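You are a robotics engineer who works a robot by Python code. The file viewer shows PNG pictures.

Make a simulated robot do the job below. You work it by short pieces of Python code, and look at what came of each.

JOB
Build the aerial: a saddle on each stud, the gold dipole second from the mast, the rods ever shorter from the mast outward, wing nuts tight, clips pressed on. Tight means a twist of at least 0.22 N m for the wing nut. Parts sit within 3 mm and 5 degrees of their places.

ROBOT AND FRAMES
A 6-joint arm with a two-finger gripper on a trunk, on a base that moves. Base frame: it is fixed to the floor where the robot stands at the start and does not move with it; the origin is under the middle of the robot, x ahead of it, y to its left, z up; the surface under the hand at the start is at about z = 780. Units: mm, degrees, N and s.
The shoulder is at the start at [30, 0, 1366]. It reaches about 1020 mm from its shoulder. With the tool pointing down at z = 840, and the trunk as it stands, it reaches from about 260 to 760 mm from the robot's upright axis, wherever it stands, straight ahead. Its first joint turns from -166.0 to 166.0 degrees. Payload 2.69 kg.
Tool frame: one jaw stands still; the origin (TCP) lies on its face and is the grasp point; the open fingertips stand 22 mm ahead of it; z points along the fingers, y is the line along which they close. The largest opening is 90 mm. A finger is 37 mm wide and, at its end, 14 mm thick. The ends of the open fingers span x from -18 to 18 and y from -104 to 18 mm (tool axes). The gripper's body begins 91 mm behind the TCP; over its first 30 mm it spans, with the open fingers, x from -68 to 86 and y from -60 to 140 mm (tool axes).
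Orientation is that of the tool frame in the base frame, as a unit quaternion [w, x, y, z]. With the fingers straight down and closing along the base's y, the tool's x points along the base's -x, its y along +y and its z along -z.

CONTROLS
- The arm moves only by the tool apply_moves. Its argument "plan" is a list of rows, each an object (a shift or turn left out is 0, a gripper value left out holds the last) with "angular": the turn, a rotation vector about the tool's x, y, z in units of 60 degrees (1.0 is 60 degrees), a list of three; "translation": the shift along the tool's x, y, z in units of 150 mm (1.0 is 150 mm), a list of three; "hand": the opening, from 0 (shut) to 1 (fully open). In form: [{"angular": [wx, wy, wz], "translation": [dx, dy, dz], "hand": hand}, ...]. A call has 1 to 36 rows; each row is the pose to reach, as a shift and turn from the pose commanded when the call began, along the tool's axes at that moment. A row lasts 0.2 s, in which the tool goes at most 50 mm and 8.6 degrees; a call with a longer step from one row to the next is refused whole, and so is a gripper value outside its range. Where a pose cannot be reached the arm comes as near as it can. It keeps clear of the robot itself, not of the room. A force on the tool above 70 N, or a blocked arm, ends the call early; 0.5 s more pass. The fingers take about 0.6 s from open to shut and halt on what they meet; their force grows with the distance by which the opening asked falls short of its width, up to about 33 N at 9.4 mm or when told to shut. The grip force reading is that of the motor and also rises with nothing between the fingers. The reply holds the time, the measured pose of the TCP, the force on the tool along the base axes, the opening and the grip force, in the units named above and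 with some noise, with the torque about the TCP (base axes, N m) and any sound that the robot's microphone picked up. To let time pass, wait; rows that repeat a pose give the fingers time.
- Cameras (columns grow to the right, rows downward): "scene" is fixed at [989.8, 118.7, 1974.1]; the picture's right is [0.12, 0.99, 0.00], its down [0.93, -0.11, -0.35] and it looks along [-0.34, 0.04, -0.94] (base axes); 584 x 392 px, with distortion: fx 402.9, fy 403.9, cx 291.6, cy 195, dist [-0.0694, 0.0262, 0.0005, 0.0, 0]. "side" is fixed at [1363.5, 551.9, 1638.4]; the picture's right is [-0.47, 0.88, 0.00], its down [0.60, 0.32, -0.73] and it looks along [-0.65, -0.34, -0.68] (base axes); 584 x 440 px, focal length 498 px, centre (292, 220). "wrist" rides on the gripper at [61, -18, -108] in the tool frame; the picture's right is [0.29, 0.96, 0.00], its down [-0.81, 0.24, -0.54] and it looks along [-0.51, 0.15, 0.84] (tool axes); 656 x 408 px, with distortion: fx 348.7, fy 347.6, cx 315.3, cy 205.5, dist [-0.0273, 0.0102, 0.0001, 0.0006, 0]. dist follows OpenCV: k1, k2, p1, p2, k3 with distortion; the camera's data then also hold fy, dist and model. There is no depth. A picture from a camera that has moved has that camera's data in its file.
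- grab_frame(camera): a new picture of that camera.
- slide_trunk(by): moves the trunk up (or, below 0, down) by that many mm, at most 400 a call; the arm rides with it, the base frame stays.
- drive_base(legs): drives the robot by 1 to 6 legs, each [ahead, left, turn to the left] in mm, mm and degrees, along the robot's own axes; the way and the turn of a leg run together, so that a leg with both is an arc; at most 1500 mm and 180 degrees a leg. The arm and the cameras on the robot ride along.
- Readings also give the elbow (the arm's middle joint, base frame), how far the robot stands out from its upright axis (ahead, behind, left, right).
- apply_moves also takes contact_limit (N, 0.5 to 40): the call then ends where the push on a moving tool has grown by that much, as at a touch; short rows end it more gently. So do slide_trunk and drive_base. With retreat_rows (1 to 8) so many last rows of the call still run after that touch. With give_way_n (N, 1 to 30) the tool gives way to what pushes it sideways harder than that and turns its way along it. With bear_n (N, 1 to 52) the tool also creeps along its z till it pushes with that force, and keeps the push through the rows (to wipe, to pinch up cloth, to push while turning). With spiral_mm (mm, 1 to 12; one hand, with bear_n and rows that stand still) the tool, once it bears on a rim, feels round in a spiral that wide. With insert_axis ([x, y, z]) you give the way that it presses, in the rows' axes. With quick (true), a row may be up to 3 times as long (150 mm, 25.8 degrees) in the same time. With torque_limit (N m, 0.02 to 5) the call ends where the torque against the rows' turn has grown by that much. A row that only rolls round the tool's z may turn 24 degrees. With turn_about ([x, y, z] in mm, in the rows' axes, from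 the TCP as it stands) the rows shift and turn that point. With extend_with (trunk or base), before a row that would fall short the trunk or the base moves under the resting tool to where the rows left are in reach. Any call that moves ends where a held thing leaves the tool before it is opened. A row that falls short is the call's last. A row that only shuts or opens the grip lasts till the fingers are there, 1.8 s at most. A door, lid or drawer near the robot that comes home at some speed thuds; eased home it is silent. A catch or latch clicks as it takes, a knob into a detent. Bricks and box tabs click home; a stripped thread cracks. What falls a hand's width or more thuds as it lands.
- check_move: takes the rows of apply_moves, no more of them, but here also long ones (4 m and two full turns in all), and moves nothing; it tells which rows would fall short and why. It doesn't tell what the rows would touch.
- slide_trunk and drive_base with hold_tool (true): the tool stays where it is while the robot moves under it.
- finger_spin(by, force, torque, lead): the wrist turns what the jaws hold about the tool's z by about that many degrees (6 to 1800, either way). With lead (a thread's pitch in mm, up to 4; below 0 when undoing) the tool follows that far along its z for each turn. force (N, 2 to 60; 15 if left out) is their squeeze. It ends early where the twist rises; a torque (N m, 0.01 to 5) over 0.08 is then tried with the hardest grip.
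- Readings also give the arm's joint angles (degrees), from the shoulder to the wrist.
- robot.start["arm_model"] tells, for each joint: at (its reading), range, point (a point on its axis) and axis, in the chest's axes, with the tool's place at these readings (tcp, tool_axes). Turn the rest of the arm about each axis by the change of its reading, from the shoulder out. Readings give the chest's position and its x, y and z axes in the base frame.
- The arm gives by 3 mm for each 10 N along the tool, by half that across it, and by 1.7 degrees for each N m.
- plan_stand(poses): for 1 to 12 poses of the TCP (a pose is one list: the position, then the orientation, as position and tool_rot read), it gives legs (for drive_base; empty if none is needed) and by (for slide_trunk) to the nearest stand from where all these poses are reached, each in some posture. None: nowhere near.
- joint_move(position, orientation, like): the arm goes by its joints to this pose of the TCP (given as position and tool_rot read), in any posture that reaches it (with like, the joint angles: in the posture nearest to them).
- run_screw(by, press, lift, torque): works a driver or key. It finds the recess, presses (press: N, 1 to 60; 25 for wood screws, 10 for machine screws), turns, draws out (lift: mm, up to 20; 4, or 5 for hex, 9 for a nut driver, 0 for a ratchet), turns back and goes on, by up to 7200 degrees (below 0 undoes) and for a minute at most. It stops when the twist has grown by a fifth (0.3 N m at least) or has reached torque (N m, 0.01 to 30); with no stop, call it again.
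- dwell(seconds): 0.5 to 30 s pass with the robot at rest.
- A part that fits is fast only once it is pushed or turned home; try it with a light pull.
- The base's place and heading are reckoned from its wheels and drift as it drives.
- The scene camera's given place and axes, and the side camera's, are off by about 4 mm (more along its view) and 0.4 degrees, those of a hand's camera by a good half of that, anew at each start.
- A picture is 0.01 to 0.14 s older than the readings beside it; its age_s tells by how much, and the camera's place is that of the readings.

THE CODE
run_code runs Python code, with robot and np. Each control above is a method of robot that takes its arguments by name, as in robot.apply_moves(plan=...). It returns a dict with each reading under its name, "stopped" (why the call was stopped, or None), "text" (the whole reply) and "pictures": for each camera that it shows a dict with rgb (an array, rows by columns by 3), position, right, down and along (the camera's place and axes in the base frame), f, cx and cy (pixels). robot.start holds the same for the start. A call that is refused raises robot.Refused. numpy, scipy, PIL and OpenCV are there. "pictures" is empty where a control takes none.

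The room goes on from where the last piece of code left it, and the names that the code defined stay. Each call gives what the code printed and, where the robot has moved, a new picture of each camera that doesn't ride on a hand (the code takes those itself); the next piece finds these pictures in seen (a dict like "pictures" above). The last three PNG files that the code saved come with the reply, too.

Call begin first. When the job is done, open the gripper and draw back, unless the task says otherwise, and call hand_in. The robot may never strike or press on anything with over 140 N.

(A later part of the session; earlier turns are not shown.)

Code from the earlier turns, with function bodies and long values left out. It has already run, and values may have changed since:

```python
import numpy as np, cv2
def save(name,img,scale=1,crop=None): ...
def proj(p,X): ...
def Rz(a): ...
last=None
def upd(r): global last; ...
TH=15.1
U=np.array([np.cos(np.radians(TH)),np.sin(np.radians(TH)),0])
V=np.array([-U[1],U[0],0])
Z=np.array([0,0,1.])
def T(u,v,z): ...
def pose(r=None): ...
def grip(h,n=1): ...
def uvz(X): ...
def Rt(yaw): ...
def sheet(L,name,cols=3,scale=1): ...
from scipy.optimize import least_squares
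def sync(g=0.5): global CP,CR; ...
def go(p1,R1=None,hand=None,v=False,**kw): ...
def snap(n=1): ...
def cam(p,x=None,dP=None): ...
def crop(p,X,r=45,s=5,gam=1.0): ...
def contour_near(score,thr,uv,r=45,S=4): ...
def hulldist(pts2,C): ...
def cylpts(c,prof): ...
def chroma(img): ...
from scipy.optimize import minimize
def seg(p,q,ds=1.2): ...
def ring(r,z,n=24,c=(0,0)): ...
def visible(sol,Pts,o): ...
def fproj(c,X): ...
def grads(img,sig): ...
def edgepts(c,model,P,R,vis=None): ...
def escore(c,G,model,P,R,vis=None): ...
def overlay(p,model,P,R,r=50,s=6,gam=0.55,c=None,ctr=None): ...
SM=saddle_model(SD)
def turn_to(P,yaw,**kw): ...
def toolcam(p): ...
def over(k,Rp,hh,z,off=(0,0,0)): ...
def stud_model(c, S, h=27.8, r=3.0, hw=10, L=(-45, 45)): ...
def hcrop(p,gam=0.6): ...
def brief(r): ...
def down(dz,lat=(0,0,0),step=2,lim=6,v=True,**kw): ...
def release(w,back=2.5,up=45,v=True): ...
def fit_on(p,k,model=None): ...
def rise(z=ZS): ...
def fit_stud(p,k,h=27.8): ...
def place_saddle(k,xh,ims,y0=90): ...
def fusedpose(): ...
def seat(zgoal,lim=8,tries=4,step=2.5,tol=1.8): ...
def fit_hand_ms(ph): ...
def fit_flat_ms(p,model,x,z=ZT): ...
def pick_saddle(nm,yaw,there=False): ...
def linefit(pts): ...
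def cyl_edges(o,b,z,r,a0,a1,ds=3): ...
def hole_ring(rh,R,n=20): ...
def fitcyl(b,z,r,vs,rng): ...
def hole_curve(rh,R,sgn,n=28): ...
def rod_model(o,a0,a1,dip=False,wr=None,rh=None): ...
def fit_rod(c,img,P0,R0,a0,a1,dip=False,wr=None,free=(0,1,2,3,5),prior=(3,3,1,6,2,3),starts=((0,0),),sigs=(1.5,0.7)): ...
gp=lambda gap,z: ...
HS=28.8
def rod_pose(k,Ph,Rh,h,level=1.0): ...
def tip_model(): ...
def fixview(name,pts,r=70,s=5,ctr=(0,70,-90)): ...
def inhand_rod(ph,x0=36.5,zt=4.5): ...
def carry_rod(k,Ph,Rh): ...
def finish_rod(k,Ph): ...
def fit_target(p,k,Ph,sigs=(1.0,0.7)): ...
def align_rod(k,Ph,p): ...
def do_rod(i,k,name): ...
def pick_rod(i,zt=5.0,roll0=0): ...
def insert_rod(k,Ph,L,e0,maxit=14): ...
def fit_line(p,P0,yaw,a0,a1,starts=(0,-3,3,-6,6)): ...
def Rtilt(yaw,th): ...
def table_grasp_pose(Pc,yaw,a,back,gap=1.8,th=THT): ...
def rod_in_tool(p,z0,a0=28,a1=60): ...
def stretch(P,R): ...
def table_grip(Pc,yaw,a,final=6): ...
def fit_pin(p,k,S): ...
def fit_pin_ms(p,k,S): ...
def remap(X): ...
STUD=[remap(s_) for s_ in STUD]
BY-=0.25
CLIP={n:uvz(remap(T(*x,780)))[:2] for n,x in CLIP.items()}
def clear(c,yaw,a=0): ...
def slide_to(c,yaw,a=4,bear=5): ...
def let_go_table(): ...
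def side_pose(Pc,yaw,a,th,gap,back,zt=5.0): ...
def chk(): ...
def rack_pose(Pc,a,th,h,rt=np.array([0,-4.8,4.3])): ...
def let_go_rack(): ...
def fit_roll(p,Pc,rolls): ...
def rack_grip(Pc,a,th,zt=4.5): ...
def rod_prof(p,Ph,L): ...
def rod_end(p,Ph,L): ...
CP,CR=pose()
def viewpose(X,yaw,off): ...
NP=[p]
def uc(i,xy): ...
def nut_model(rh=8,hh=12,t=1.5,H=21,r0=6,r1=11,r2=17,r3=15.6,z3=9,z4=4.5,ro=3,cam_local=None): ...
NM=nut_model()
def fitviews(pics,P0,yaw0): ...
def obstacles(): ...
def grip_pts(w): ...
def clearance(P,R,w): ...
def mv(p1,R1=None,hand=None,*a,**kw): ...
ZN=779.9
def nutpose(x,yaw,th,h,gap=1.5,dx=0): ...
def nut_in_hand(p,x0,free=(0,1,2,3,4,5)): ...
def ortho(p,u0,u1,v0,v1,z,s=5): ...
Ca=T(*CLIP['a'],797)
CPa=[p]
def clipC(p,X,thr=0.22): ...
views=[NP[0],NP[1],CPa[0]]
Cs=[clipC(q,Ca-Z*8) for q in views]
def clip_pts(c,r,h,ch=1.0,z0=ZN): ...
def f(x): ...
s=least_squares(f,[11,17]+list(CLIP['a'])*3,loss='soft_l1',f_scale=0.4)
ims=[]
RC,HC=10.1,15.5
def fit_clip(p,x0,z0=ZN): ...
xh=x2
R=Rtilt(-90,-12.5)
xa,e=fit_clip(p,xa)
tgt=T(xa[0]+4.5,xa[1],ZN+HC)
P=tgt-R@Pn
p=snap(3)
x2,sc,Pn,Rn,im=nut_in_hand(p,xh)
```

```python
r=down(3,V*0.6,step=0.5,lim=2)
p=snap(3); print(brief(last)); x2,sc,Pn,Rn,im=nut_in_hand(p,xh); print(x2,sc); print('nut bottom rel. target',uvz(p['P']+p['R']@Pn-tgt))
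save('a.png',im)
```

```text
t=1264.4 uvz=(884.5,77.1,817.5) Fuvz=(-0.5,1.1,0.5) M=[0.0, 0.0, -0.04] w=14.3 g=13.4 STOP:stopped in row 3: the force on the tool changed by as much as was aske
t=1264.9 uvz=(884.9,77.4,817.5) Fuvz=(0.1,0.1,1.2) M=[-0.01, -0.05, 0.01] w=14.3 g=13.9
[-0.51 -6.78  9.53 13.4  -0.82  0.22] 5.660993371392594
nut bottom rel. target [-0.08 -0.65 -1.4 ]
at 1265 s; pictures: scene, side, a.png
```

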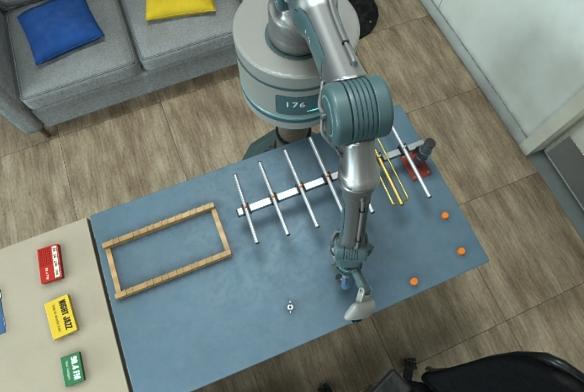

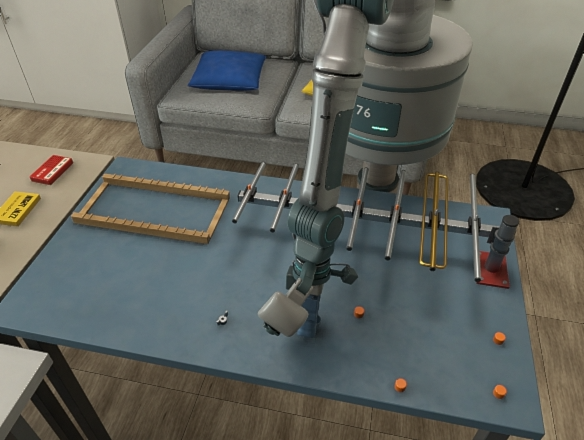

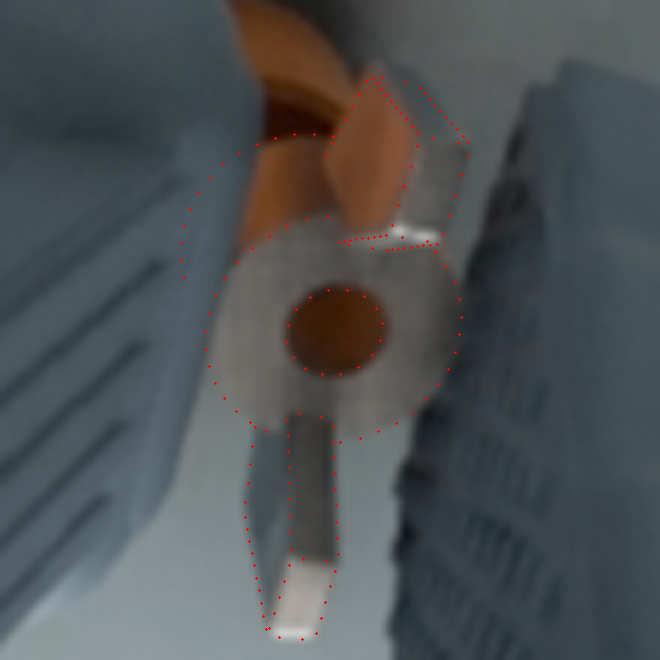

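```python
zc=(p['P']+p['R']@Pn)[2]+0.7   # nut bottom
r=grip(20.5/90); r=mv(CP+U*2.0,step=1,contact_limit=3,v=True)
K=CP+CR@np.array([0,0,10.5]); R=Rt(-90)
r=mv(K-R@np.array([0,0,10.5]),R,astep=2.5,contact_limit=3,v=True)
p=snap(3)
xn,sc=fit_flat_ms(p,NM,(tgt@U,tgt@V,90),z=zc-0.5); print(xn,sc,zc); print('nut bottom in tool',p['R'].T@(T(xn[0],xn[1],zc)-p['P']))
save('a.png',overlay(p,NM,T(xn[0],xn[1],zc-0.5),Rz(TH+xn[2]),60,6,0.7))
```

```text
t=1266.3 uvz=(886.5,77.3,817.0) Fuvz=(0.1,0.4,0.6) M=[0.0, 0.01, -0.01] w=20.4 g=0.0
t=1267.7 uvz=(887.7,79.3,818.2) Fuvz=(-0.1,0.3,0.9) M=[-0.01, -0.01, 0.0] w=20.4 g=0.1
[879.05  78.57  89.23] 5.755690581557171 794.7000550403634
nut bottom in tool [-0.77 -9.3  22.51]
at 1268 s; pictures: scene, side, a.png
```

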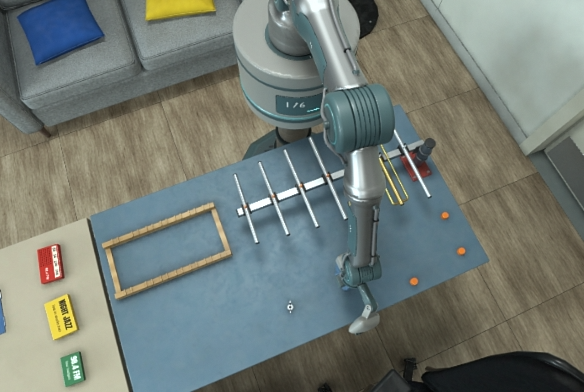

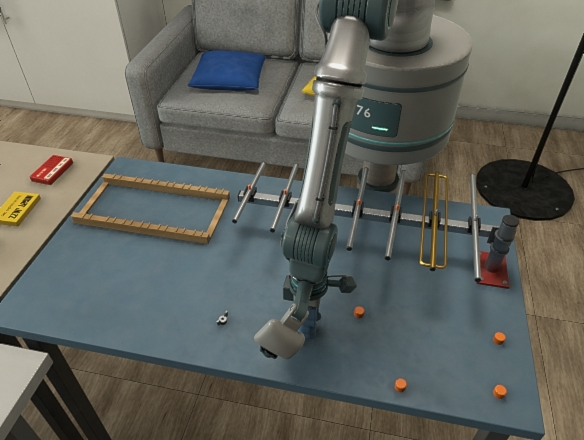

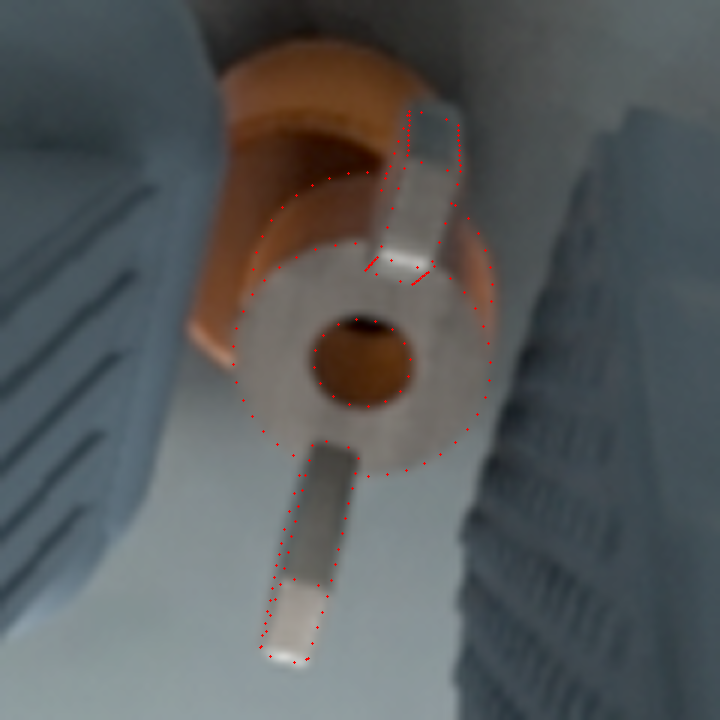

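```python
r=down(6,(0,0,0),step=1,lim=2.5)
p=snap(2); xn,sc=fit_flat_ms(p,NM,xn,z=zc-0.5); print(xn,sc); print('nut bottom in tool',p['R'].T@(T(xn[0],xn[1],zc)-p['P']))
for w in(16.8,10.5,7):
    r=grip(w/90); print(brief(r))
r=mv(CP+Z*8,step=2,v=True)
p=snap(3); xh,sc,Pn,Rn,im=nut_in_hand(p,[0,-7.2,4.5,0,0,0]); print(xh,sc,Pn,brief(last))
save('a.png',im); save('b.png',p['rgb'])
```

```text
t=1269.8 uvz=(888.4,78.3,811.1) Fuvz=(-1.0,0.3,0.3) M=[-0.01, 0.03, -0.04] w=20.4 g=0.1
[879.43  79.46  89.19] 5.5652282521488
nut bottom in tool [ 0.07 -8.74 16.46]
t=1271.2 uvz=(888.4,78.5,811.3) Fuvz=(-0.2,-0.3,0.2) M=[0.02, 0.01, 0.03] w=16.5 g=0.0
t=1272.2 uvz=(888.1,77.8,812.2) Fuvz=(0.2,0.0,0.2) M=[0.0, -0.02, 0.03] w=14.9 g=14.7
t=1272.8 uvz=(888.0,78.1,812.1) Fuvz=(-0.0,-0.0,-0.1) M=[-0.02, 0.04, -0.01] w=14.2 g=32.2
t=1274.0 uvz=(888.5,77.7,819.5) Fuvz=(1.2,0.3,-0.5) M=[0.01, 0.02, 0.03] w=14.2 g=32.9
[-0.75 -6.74  5.07  2.59 -0.65  0.61] 5.988269644932192 [-0.88 -7.28 17.06] t=1274.5 uvz=(888.7,77.7,819.2) Fuvz=(-0.3,-0.2,0.2) M=[0.02, -0.02, -0.04] w=14.2 g=33.7
at 1274 s; pictures: scene, side, a.png, b.png
```

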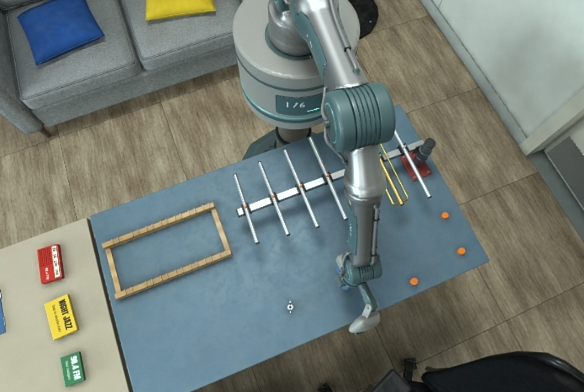

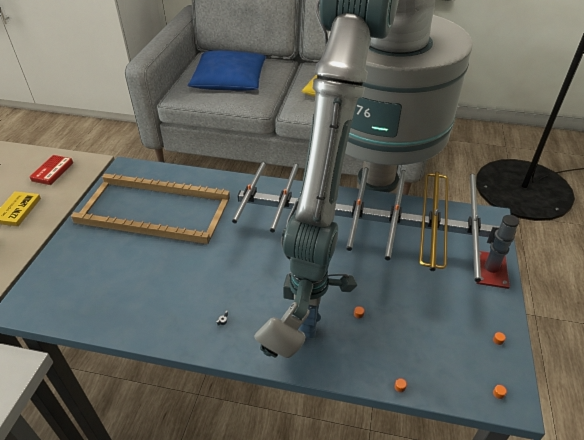

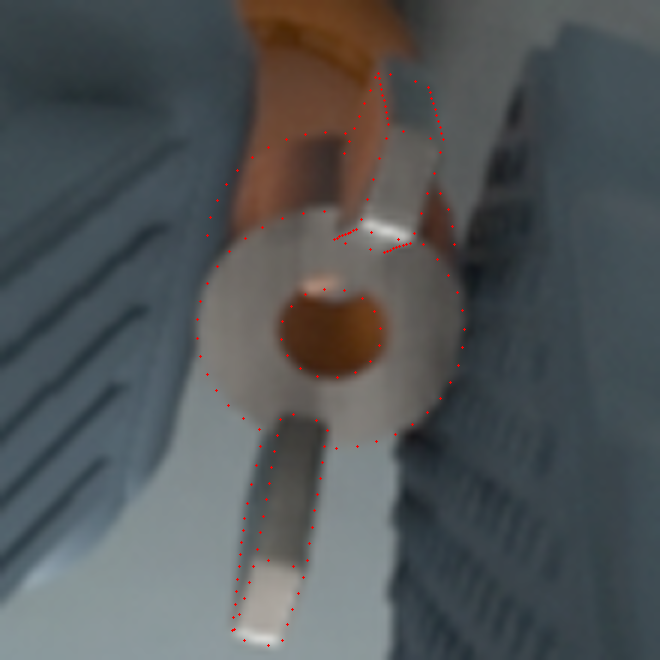

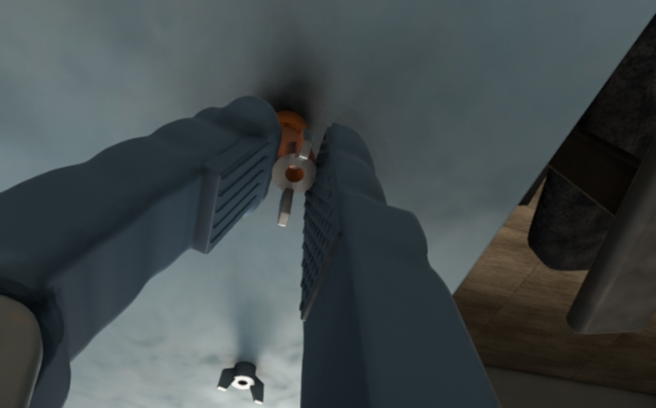

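```python
mv(CP*[1,1,0]+Z*1000,step=20); sync(1)
before=dict(seen) if 'seen' in globals() else None
xyh=last['robot x, y, heading']; tgtb=T(215,-40,0)[:2]; d=Rz(-xyh[2])[:2,:2]@(tgtb-xyh[:2]); print(d)
r=upd(robot.drive_base(legs=[[float(d[0]),float(d[1]),0]],contact_limit=15)); print(r['text'][:700]); CP,CR=pose(); sync(1.0)
```

```text
[  22.52 -215.4 ]
clock: 1282.0
position: [857.1, 87.3, 999.0]
tool_rot: [0.0, 0.608, 0.794, 0.0]
force: [-1.0, -0.1, 0.0]
moment: [-0.02, 0.02, 0.04]
width: 14.2
grasp_force: 33.4
joint angles: [-7.5, 55.3, 0.0, 88.5, 0.0, 36.0, 81.7]
elbow: [601.9, 59.1, 1518.5]
trunk travel left (down, up): [-389.0, 151.0]
robot x, y, heading: [217.4, 15.7, -0.5]
stands out: [799.0, 270.0, 270.0, 270.0]
chest position: [224.1, 15.1, 1319.7]
chest axes: [[0.9999, -0.0107, -0.0038], [0.0107, 0.9999, -0.0002], [0.0038, 0.0001, 1.0]]
at 1282 s; pictures: scene, side
```

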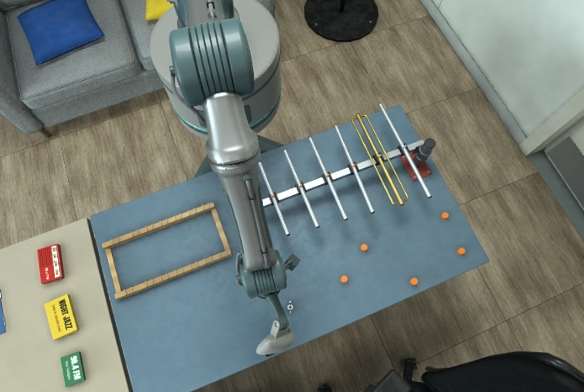

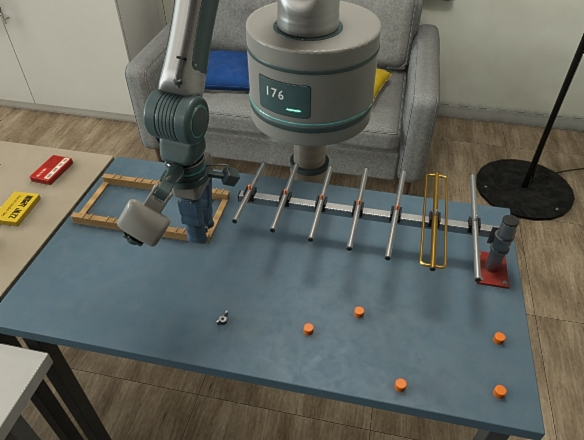

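```python
r=upd(robot.slide_trunk(by=-30,contact_limit=15)); CP,CR=pose(); sync(1.0); print(brief(r),r['joint angles'])
k=5; St=STUD[k]+Z*HS
SP=[]
for yaw,off in ((-90,(25,-8,55)),(0,(25,-8,55)),(90,(25,-8,55))):
    P,R=viewpose(St,yaw,off)
    turn_to(P*[1,1,0]+Z*985,yaw); go(P,R); SP.append(snap(3)); print(last['joint angles'])
sheet(SP,'a.png',2)
save('b.png',np.hstack([overlay(q,tip_model(),STUD[k],np.eye(3),45,5,0.8,ctr=St) for q in SP]))
```

```text
t=1284.4 uvz=(851.4,-137.9,970.4) Fuvz=(-0.7,-0.6,0.6) M=[-0.01, -0.01, 0.0] w=14.2 g=32.5 [-7.5, 55.6, 0.0, 88.4, 0.0, 35.9, 81.8]
[-58.5, 46.6, 0.0, 113.5, 0.0, 19.8, 132.7]
[-59.8, 49.0, 0.0, 106.6, -0.2, 24.3, 44.1]
[-63.8, 48.1, 0.0, 109.0, 0.7, 22.7, -42.7]
at 1298 s; pictures: scene, side, a.png, b.png
```

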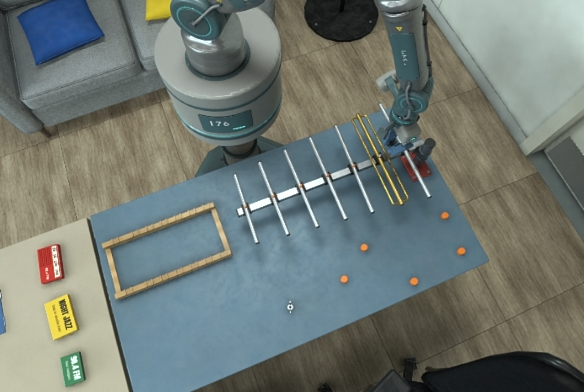

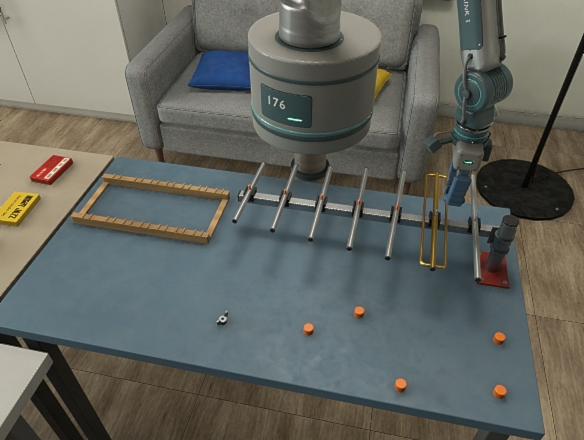

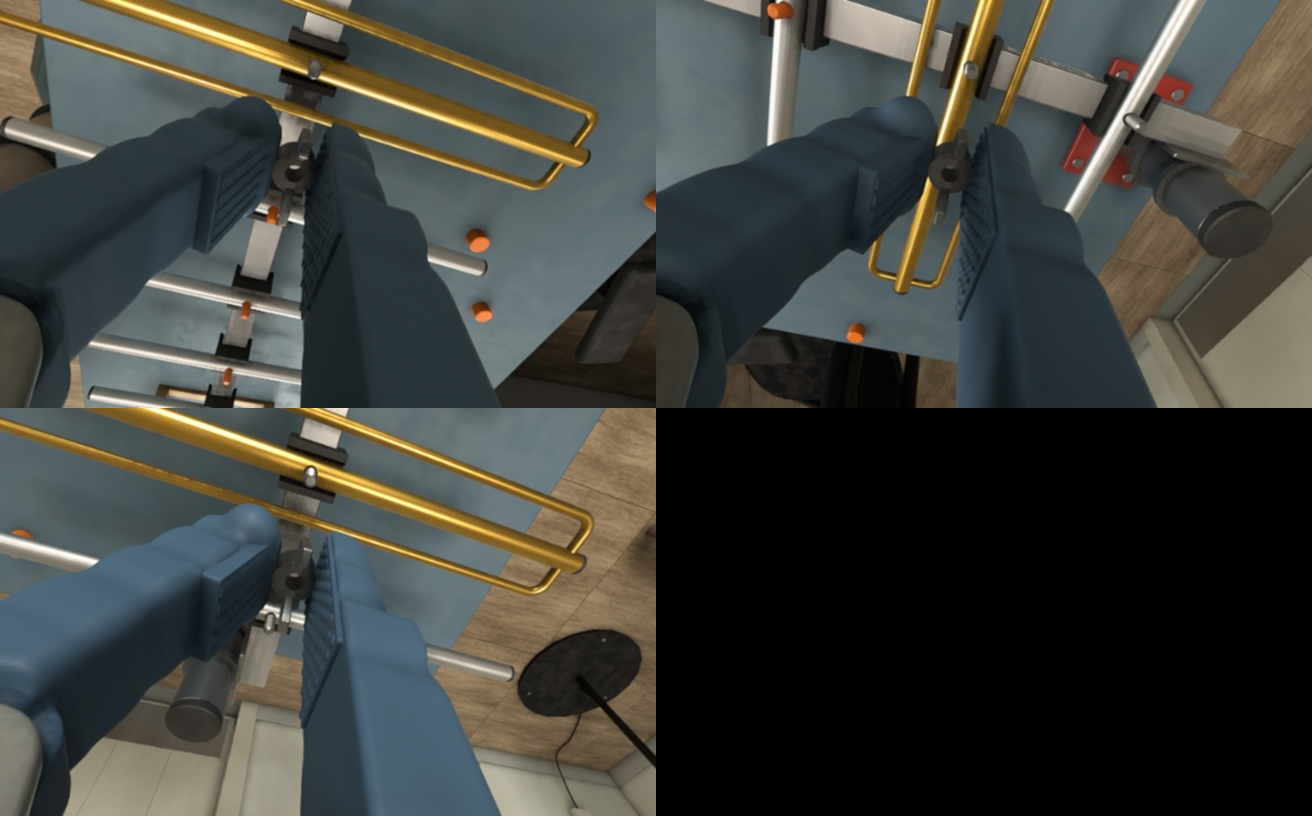

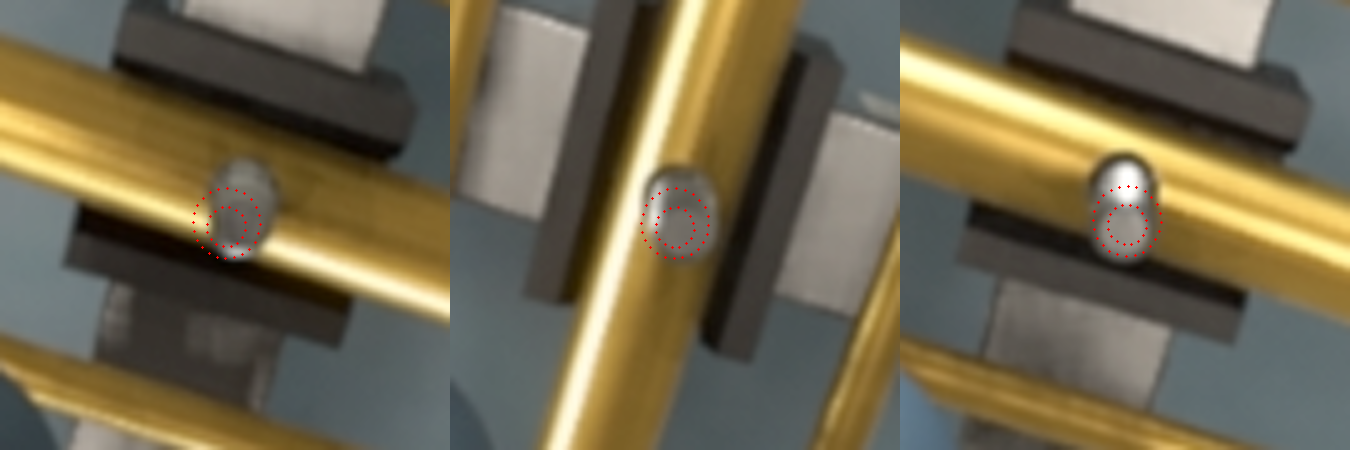

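```python
from matplotlib.path import Path as _P
```

```text
Traceback (most recent call last):
  File "code116", line 1, in <module>
    from matplotlib.path import Path as _P
ModuleNotFoundError: No module named 'matplotlib'
at 1298 s; pictures: none, as the robot has not moved
```

```python
MASK=np.zeros((408,656),np.uint8)
cv2.fillPoly(MASK,[np.array([(0,180),(110,125),(185,92),(215,80),(262,84),(288,110),(300,116),(345,115),(378,150),(392,198),(425,205),(438,262),(510,408),(0,408)])],1)
def station_model(c,S,k,stud=True):
    Rb=Rz(TH+BY); o=Rb.T@(c['position']-S)
    E=[SM[1]+[0,0,-10,0,0,0]]+[seg((s*9.9,a,0),(s*9.9,b,0),2) for s in(1,-1) for a,b in((-60,-15),(15,60 if k<6 else 33))]
    E=np.vstack(E); sol=[h+np.c_[np.zeros((len(h),3)),10*h[:,2]] for h in SM[0]]
    a=np.linspace(0,2*np.pi,16,endpoint=False)
    def cyl(b,z,r): return np.vstack([np.c_[0*a,np.cos(a),np.sin(a),-(b*np.cos(a)+z*np.sin(a))-r],[[1,0,0,-150],[-1,0,0,-150]]])
    occ=[cyl(0,10.4,6.5)]+([cyl(24,10.4,4),cyl(-24,10.4,4)] if k==5 else [])
    E=E[visible(sol+occ,E[:,:3],o)]
    Er=np.vstack([cyl_edges(o,0,10.4,5.9,a0,a1,2) for a0,a1 in((-50,-8),(8,50))])
    out=[E,Er]
    if stud:
        d=o[:2]/np.linalg.norm(o[:2]); n=np.array([-d[1],d[0]])
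        out+=[seg((*(s*3*n),16.4),(*(s*3*n),HS-1.5),0.4) for s in(1,-1)]
        t=ring(3,HS-1.5,48); out.append(t[t[:,:2]@d<0])
    return np.vstack(out)
def fit_station(p,k,stud=True,rng=1.2,S=None):
    c=cam(p); S=STUD[k] if S is None else S; Rb=Rz(TH+BY); E=station_model(c,S,k,stud)
    uv=fproj(c,S+E[:,:3]@Rb.T); ok=(uv[:,0]>3)&(uv[:,0]<652)&(uv[:,1]>3)&(uv[:,1]<404)
    ok[ok]&=MASK[uv[ok,1].astype(int),uv[ok,0].astype(int)]==0
    m=([],E[ok]); v1=np.ones(ok.sum(),bool); Gs=[grads(p['rgb'],s) for s in(1.0,0.7)]; best=None
    for st in((0,0),(rng,0),(-rng,0),(0,rng),(0,-rng)):
        x=np.array(st,float)
        for sig,G in zip((1.0,0.7),Gs):
            r=minimize(lambda x:-escore(c,G,m,S+T(*x,0),Rb,v1)+0.03*(x@x),x,method='Nelder-Mead',options=dict(initial_simplex=np.vstack([x,x+np.eye(2)*sig*.4]),xatol=0.02,fatol=1e-4));x=r.x
        if best is None or r.fun<best.fun: best=r
    return best.x,-best.fun,overlay(p,m,S+T(*best.x,0),Rb,75,3,0.7,ctr=S+Z*20)
ims=[];ds=[]
for q in SP:
    d,sc,im=fit_station(q,5); print(d,sc); ims.append(im); ds.append(d)
save('a.png',np.hstack(ims))
```

```text
[0.91 0.42] 6.716063269577341
[-0.32  0.35] 6.978187752316764
[ 0.13 -0.24] 6.76556833624702
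at 1298 s; pictures: a.png
```

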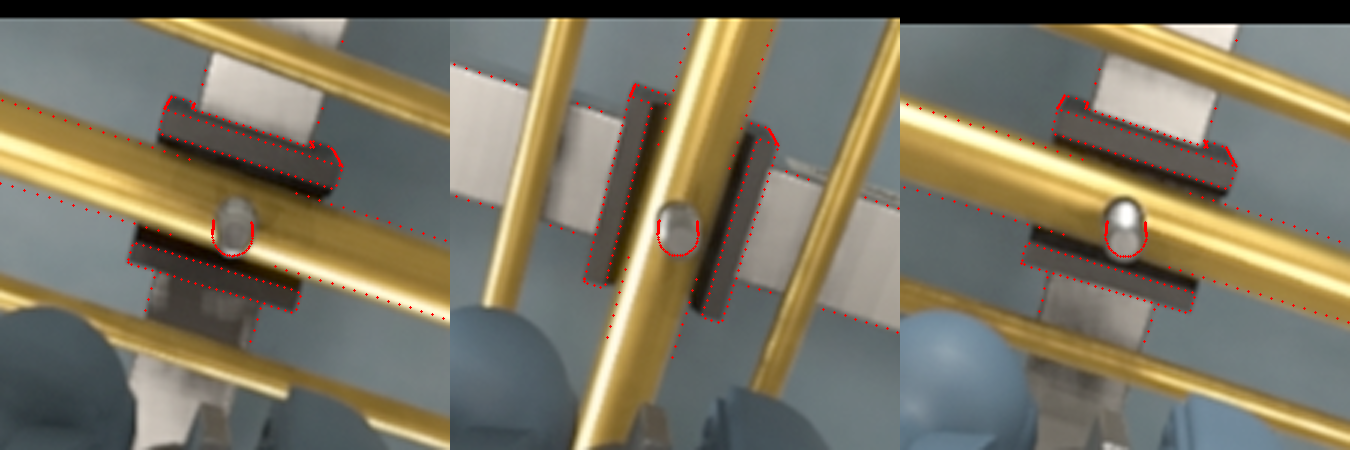

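```python
STUD=[s+T(*np.mean(ds,0),0) for s in STUD] if isinstance(STUD,list) else STUD+T(*np.mean(ds,0),0)
St=STUD[k]+Z*HS
def inhand_avg(pics,x0):
    q=dict(pics[0]); o=[nut_in_hand(p,x0) for p in pics]
    for a in o: print('  in hand',a[0],round(a[1],2),a[2])
    return o
o=inhand_avg(SP,xh)
Pn=np.median([a[2] for a in o],0); xh=np.median([a[0] for a in o],0); print(Pn,xh)
YAW0=180; NT=-2.0
R=Rtilt(YAW0,NT); P=St-R@Pn
turn_to(P+Z*45,YAW0); go(P+Z*45,R); p=snap(3); d,sc,im0=fit_station(p,k); print(d,sc,last['joint angles'])
GUARD=False
go(P+Z*6,R); p=snap(3); d,sc,im=fit_station(p,k,stud=False); print(d,sc,'to go',uvz(St+T(*d,0)-p['P']-p['R']@Pn))
save('a.png',np.hstack([im0,im])); save('b.png',p['rgb'])
```

```text
in hand [-1.47 -6.66  6.19  2.39 -0.46  0.5 ] 5.55 [-1.57 -7.16 18.18]
  in hand [-1.16 -6.7   6.07  0.52 -1.17  1.01] 4.85 [-1.4  -6.81 18.07]
  in hand [-1.39 -6.64  5.99  3.05  0.36  0.85] 5.28 [-1.31 -7.27 17.97]
[-1.4  -7.16 18.07] [-1.39 -6.66  6.07  2.39 -0.46  0.85]
[-0.42  0.34] 8.414910227438885 [-61.4, 46.4, 0.0, 111.4, -3.9, 23.4, -130.5]
[ 0.28 -0.1 ] 6.957813362025664 to go [ 1.29 -0.33 -5.1 ]
at 1305 s; pictures: scene, side, a.png, b.png
```

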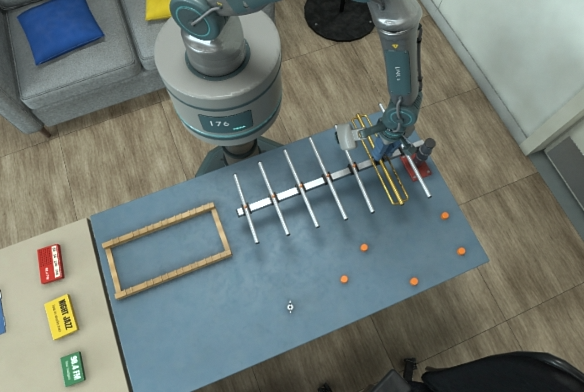

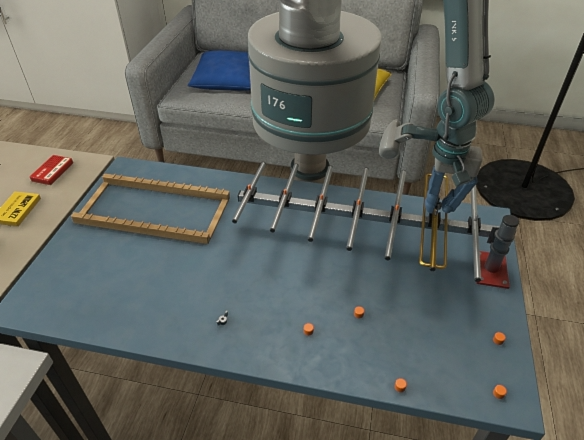

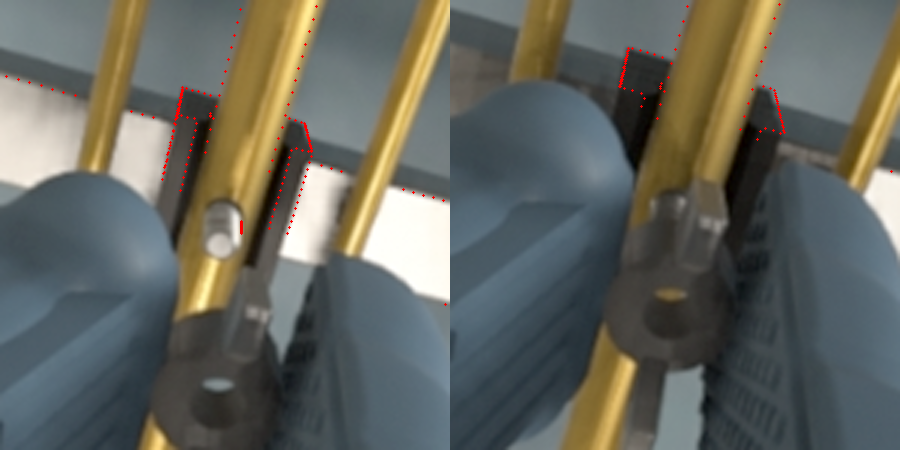

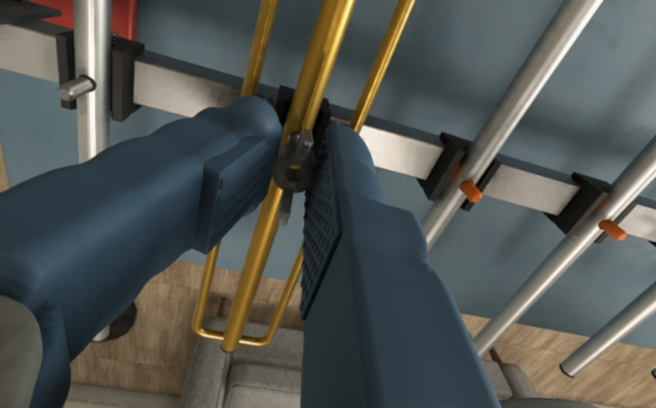

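```python
Pn=np.array([-1.1,-7.2,17.5])
def nut_err(p,stud=False):
    d,sc,im=fit_station(p,k,stud=stud); e=uvz(St+T(*d,0)-p['P']-p['R']@Pn); return e,d,im
e,d,im=nut_err(p)
r=down(2.0,T(e[0],e[1],0),step=1,lim=2.5)
p=snap(2); e,d,im=nut_err(p); print(e,d)
r=down(6,T(e[0],e[1],0)*0.7,step=0.7,lim=2.5)
p=snap(2); e,d,im=nut_err(p); print(e,d,brief(last))
save('a.png',cv2.resize(hcrop(p,0.7),None,fx=3,fy=3,interpolation=cv2.INTER_CUBIC))
```

```text
t=1305.6 uvz=(599.0,301.4,930.8) Fuvz=(-0.1,0.1,-0.1) M=[-0.01, 0.01, -0.01] w=14.2 g=32.8
[-1.12 -0.85 -3.26] [ 0.23 -0.56]
t=1308.3 uvz=(597.2,300.8,926.3) Fuvz=(1.1,1.1,2.4) M=[0.03, 0.03, -0.01] w=14.2 g=33.0
[ 1.2  -0.13  2.07] [ 0.38 -0.81] t=1308.8 uvz=(597.1,300.9,925.8) Fuvz=(0.4,0.9,1.2) M=[0.04, 0.02, -0.03] w=14.2 g=32.6
at 1309 s; pictures: scene, side, a.png
```

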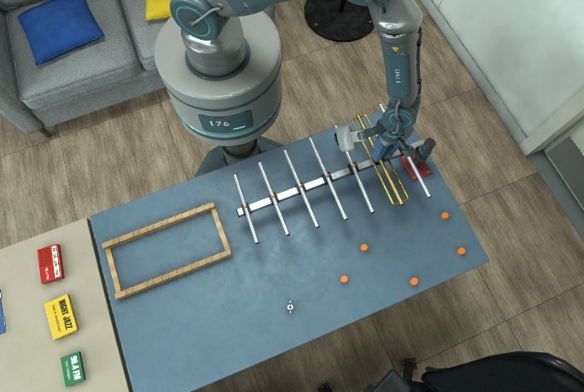

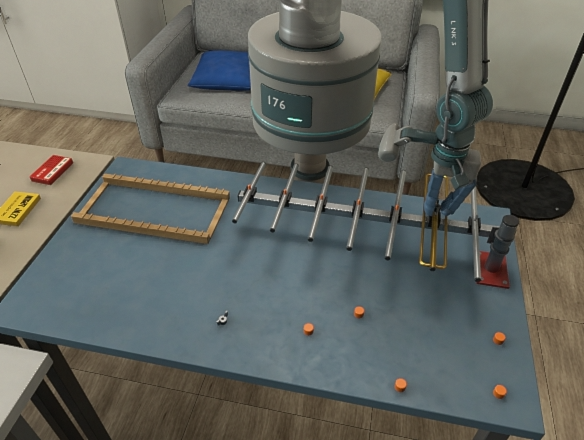

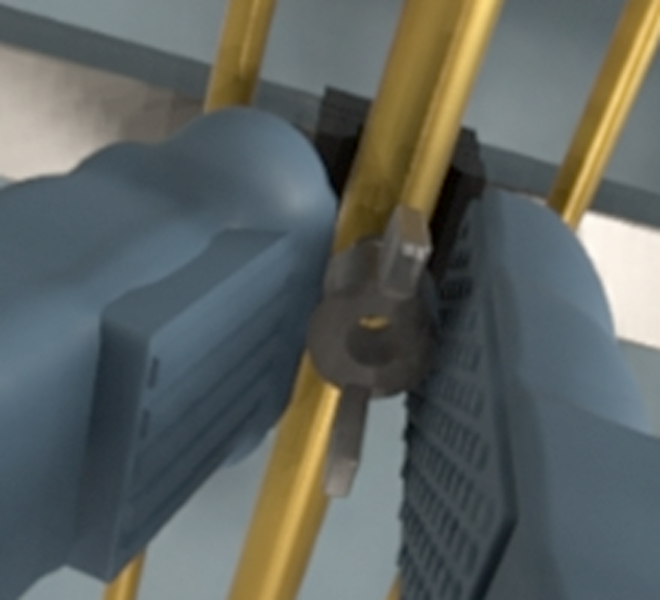

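```python
lat=T(0.7,0.5,0)
for i in range(4):
    r=down(1.5,lat,step=0.5,lim=3.5,v=False)
    p=snap(2); e,d,im=nut_err(p); F=np.array(last['mean force']); print(e,brief(last))
    lat=np.clip(F*[1,1,0]*0.2,-0.5,0.5)
    if F[2]>5: break
save('a.png',cv2.resize(hcrop(p,0.7),None,fx=3,fy=3,interpolation=cv2.INTER_CUBIC))
```

```text
[ 0.23 -0.78  4.14] t=1310.3 uvz=(597.1,300.8,923.8) Fuvz=(-2.4,0.4,0.2) M=[-0.02, 0.03, 0.02] w=14.2 g=32.8
[ 0.37 -0.65  5.08] t=1311.9 uvz=(596.4,301.7,922.2) Fuvz=(-2.3,1.2,0.8) M=[0.02, 0.03, 0.03] w=14.2 g=33.3
[ 0.7  -0.82  7.68] t=1313.4 uvz=(596.5,301.7,919.9) Fuvz=(-0.1,-0.1,-0.2) M=[0.04, -0.04, 0.01] w=14.2 g=32.9
[ 1.13 -1.23  8.76] t=1314.9 uvz=(595.6,302.5,918.7) Fuvz=(0.4,-0.1,0.0) M=[0.03, -0.03, 0.0] w=14.2 g=32.7
at 1315 s; pictures: scene, side, a.png
```

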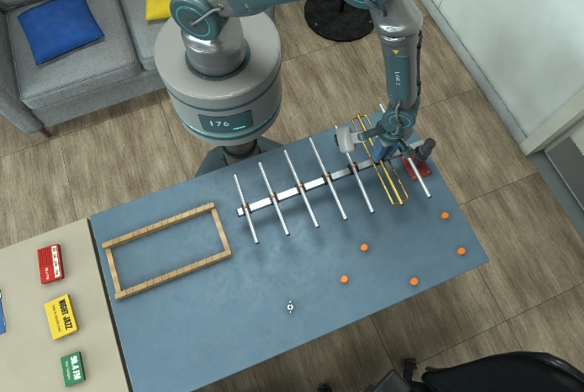

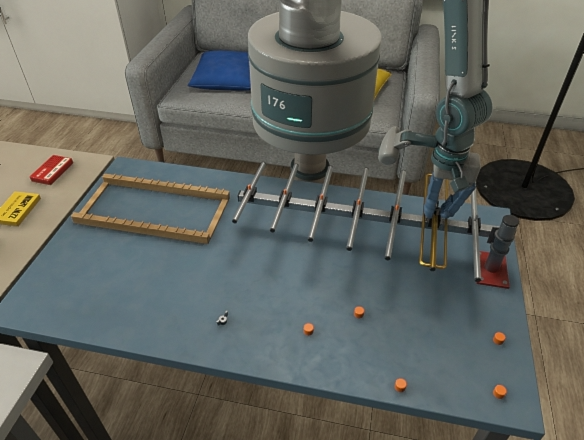

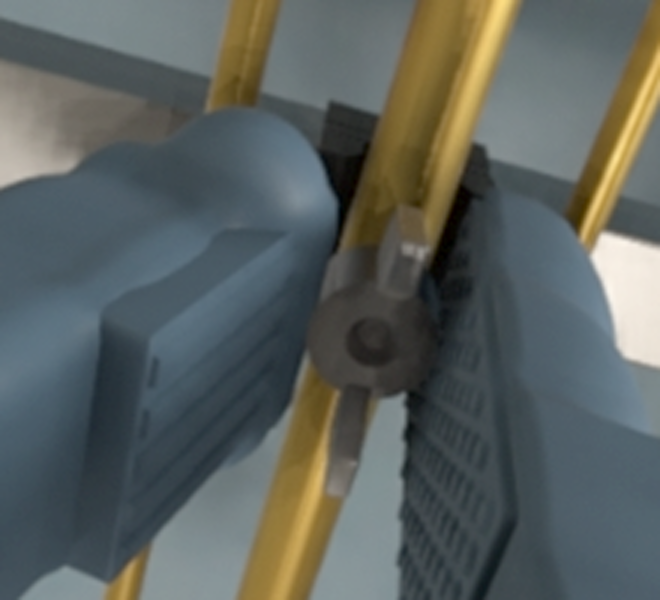

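```python
for i in range(2):
    r=down(1.2,(0,0,0),step=0.4,lim=3.5,v=False)
    p=snap(2); e,d,im=nut_err(p); F=np.array(last['mean force']); print(e,brief(last),r['stopped'])
    if F[2]>2: break
x2,sc,Pn2,Rn,im=nut_in_hand(p,xh); print(x2,sc,Pn2)
save('a.png',im)
```

```text
[ 1.02 -0.98 10.93] t=1317.0 uvz=(596.3,301.1,916.5) Fuvz=(-1.1,0.4,-2.0) M=[-0.03, -0.04, -0.02] w=14.2 g=33.0 stopped in row 4: the force on the tool changed by as much as was asked; the commanded pose now lies on the row's line, as far along as the tool got
[ 1.03 -1.   10.9 ] t=1318.9 uvz=(596.3,301.1,916.5) Fuvz=(0.3,-0.3,1.0) M=[-0.05, -0.01, 0.02] w=14.2 g=32.7 stopped in row 4: the force on the tool changed by as much as was asked; the commanded pose now lies on the row's line, as far along as the tool got
[ 0.48 -6.89  3.38  2.18  0.72  0.8 ] 5.5494246618590735 [ 0.63 -7.35 15.37]
at 1319 s; pictures: scene, side, a.png
```

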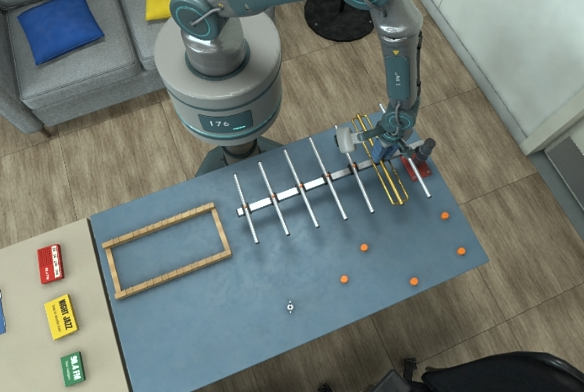

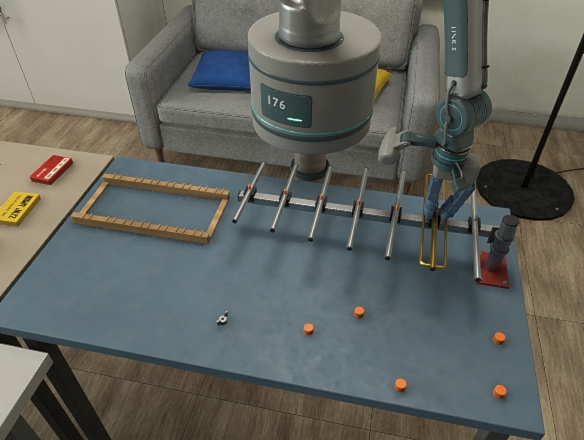

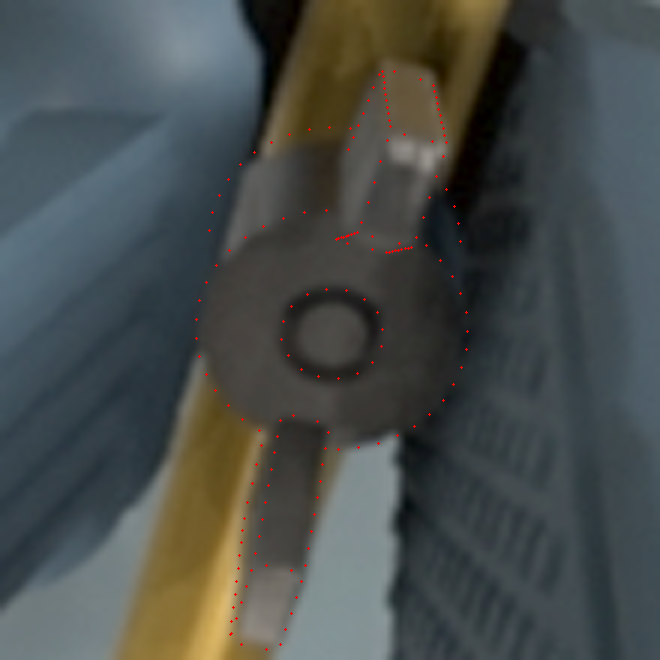

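```python
z_touch=fusedpose()[0][2]
for i in range(2):
    r=down(-1.0,(0,0,0),step=0.4,lim=3.5,v=False)
    p=snap(2); print(brief(last),uvz(p['P']),r['stopped'])
    if last['mean force'][2]<-2.5: break
x2,sc,Pn2,Rn,im=nut_in_hand(p,xh); print(x2,sc,Pn2)
save('a.png',im); print(last['text'][:300])
```

```text
t=1320.3 uvz=(596.3,301.1,916.5) Fuvz=(1.1,-0.1,-2.1) M=[-0.02, -0.03, 0.0] w=14.2 g=33.6 [596.96 301.49 917.04] None
t=1321.9 uvz=(596.3,301.1,916.5) Fuvz=(1.5,0.5,-2.4) M=[-0.05, 0.04, 0.02] w=14.2 g=32.6 [596.74 301.06 917.08] stopped in row 3: the force on the tool changed by as much as was asked; the commanded pose now lies on the row's line, as far along as the tool got
[ 0.72 -6.84  2.8   1.33  0.6   0.8 ] 5.478600553455032 [ 0.85 -7.12 14.8 ]
clock: 1321.9
position: [497.3, 446.1, 916.5]
tool_rot: [0.016, 0.991, 0.134, 0.003]
force: [1.2, 1.8, -2.1]
mean force: [1.31, 0.84, -2.4]
moment: [-0.05, 0.04, 0.02]
width: 14.2
grasp_force: 32.6
joint angles: [-61.3, 53.5, 0.0, 109.2, -4.2, 18.6, -130.7]
elbow: [421.1, 318.3, 1500.8]
trunk travel
at 1322 s; pictures: scene, side, a.png
```

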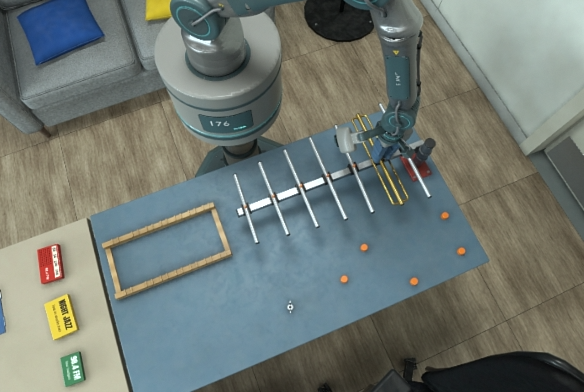

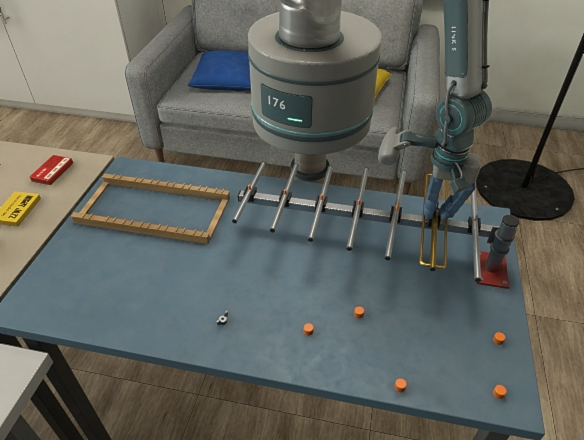

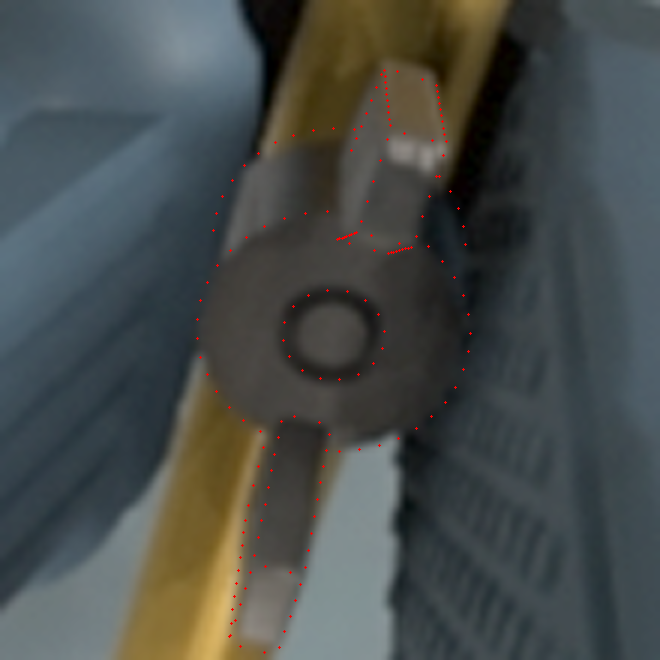

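```python
d,sc,im=fit_station(p,k,stud=False); AX=(STUD[k]+T(*d,0))*[1,1,0]; print('axis',uvz(AX),'in tool',p['R'].T@(AX+Z*911-p['P']))
r=grip(20/90); print(brief(r))
R=Rt(180); ZTN=921.5
P=AX+Z*ZTN+R[:,1]*8.7
r=mv(CP+CR[:,1]*1.5,step=0.8,contact_limit=4,v=True)
r=mv(P,R,step=1.5,contact_limit=4,v=True); sync(0.5)
def nut_on(p,k,yaw0,z0=899,span=0):
    c=cam(p); best=None; Gs=[grads(p['rgb'],s) for s in(1.2,0.7)]
    for dy in np.arange(-span,span+1,10):
        x=np.array([0,0,0,(yaw0+dy)/3.])
        for sig,G in zip((1.2,0.7),Gs):
            vis=edgepts(c,NM,STUD[k]*[1,1,0]+T(x[0],x[1],z0+x[2]),Rz(TH+3*x[3]))[3]
            o=minimize(lambda x:-escore(c,G,NM,STUD[k]*[1,1,0]+T(x[0],x[1],z0+x[2]),Rz(TH+3*x[3]),vis)+0.03*(x[0]**2+x[1]**2+x[2]**2),x,method='Nelder-Mead',options=dict(initial_simplex=np.vstack([x,x+np.eye(4)*0.5*sig]),xatol=0.02,fatol=1e-4)); x=o.x
        if best is None or o.fun<best.fun: best=o
    x=best.x; Pq=STUD[k]*[1,1,0]+T(x[0],x[1],z0+x[2])
    return Pq,3*x[3],-best.fun,overlay(p,NM,Pq,Rz(TH+3*x[3]),55,5,0.6)
p=snap(3); Pq,ang,sc,im=nut_on(p,k,180); print(uvz(Pq),ang,sc,'hub top in tool',p['R'].T@(Pq+Z*12-p['P']))
save('a.png',im)
```

```text
axis [596.64 306.69   0.  ] in tool [-0.07 -5.83  5.89]
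t=1322.4 uvz=(594.5,299.3,916.8) Fuvz=(0.4,0.9,-0.6) M=[0.0, 0.0, 0.0] w=19.5 g=0.1
t=1323.2 uvz=(597.1,299.4,917.8) Fuvz=(-1.0,0.5,0.3) M=[-0.02, -0.03, 0.0] w=19.5 g=0.0
t=1324.6 uvz=(595.9,297.7,923.2) Fuvz=(-1.1,0.5,0.5) M=[0.0, -0.04, 0.02] w=19.5 g=0.0
[596.1  308.54 899.81] 179.57779453932426 5.459952881145289 hub top in tool [-1.15 -9.57 10.91]
at 1325 s; pictures: scene, side, a.png
```

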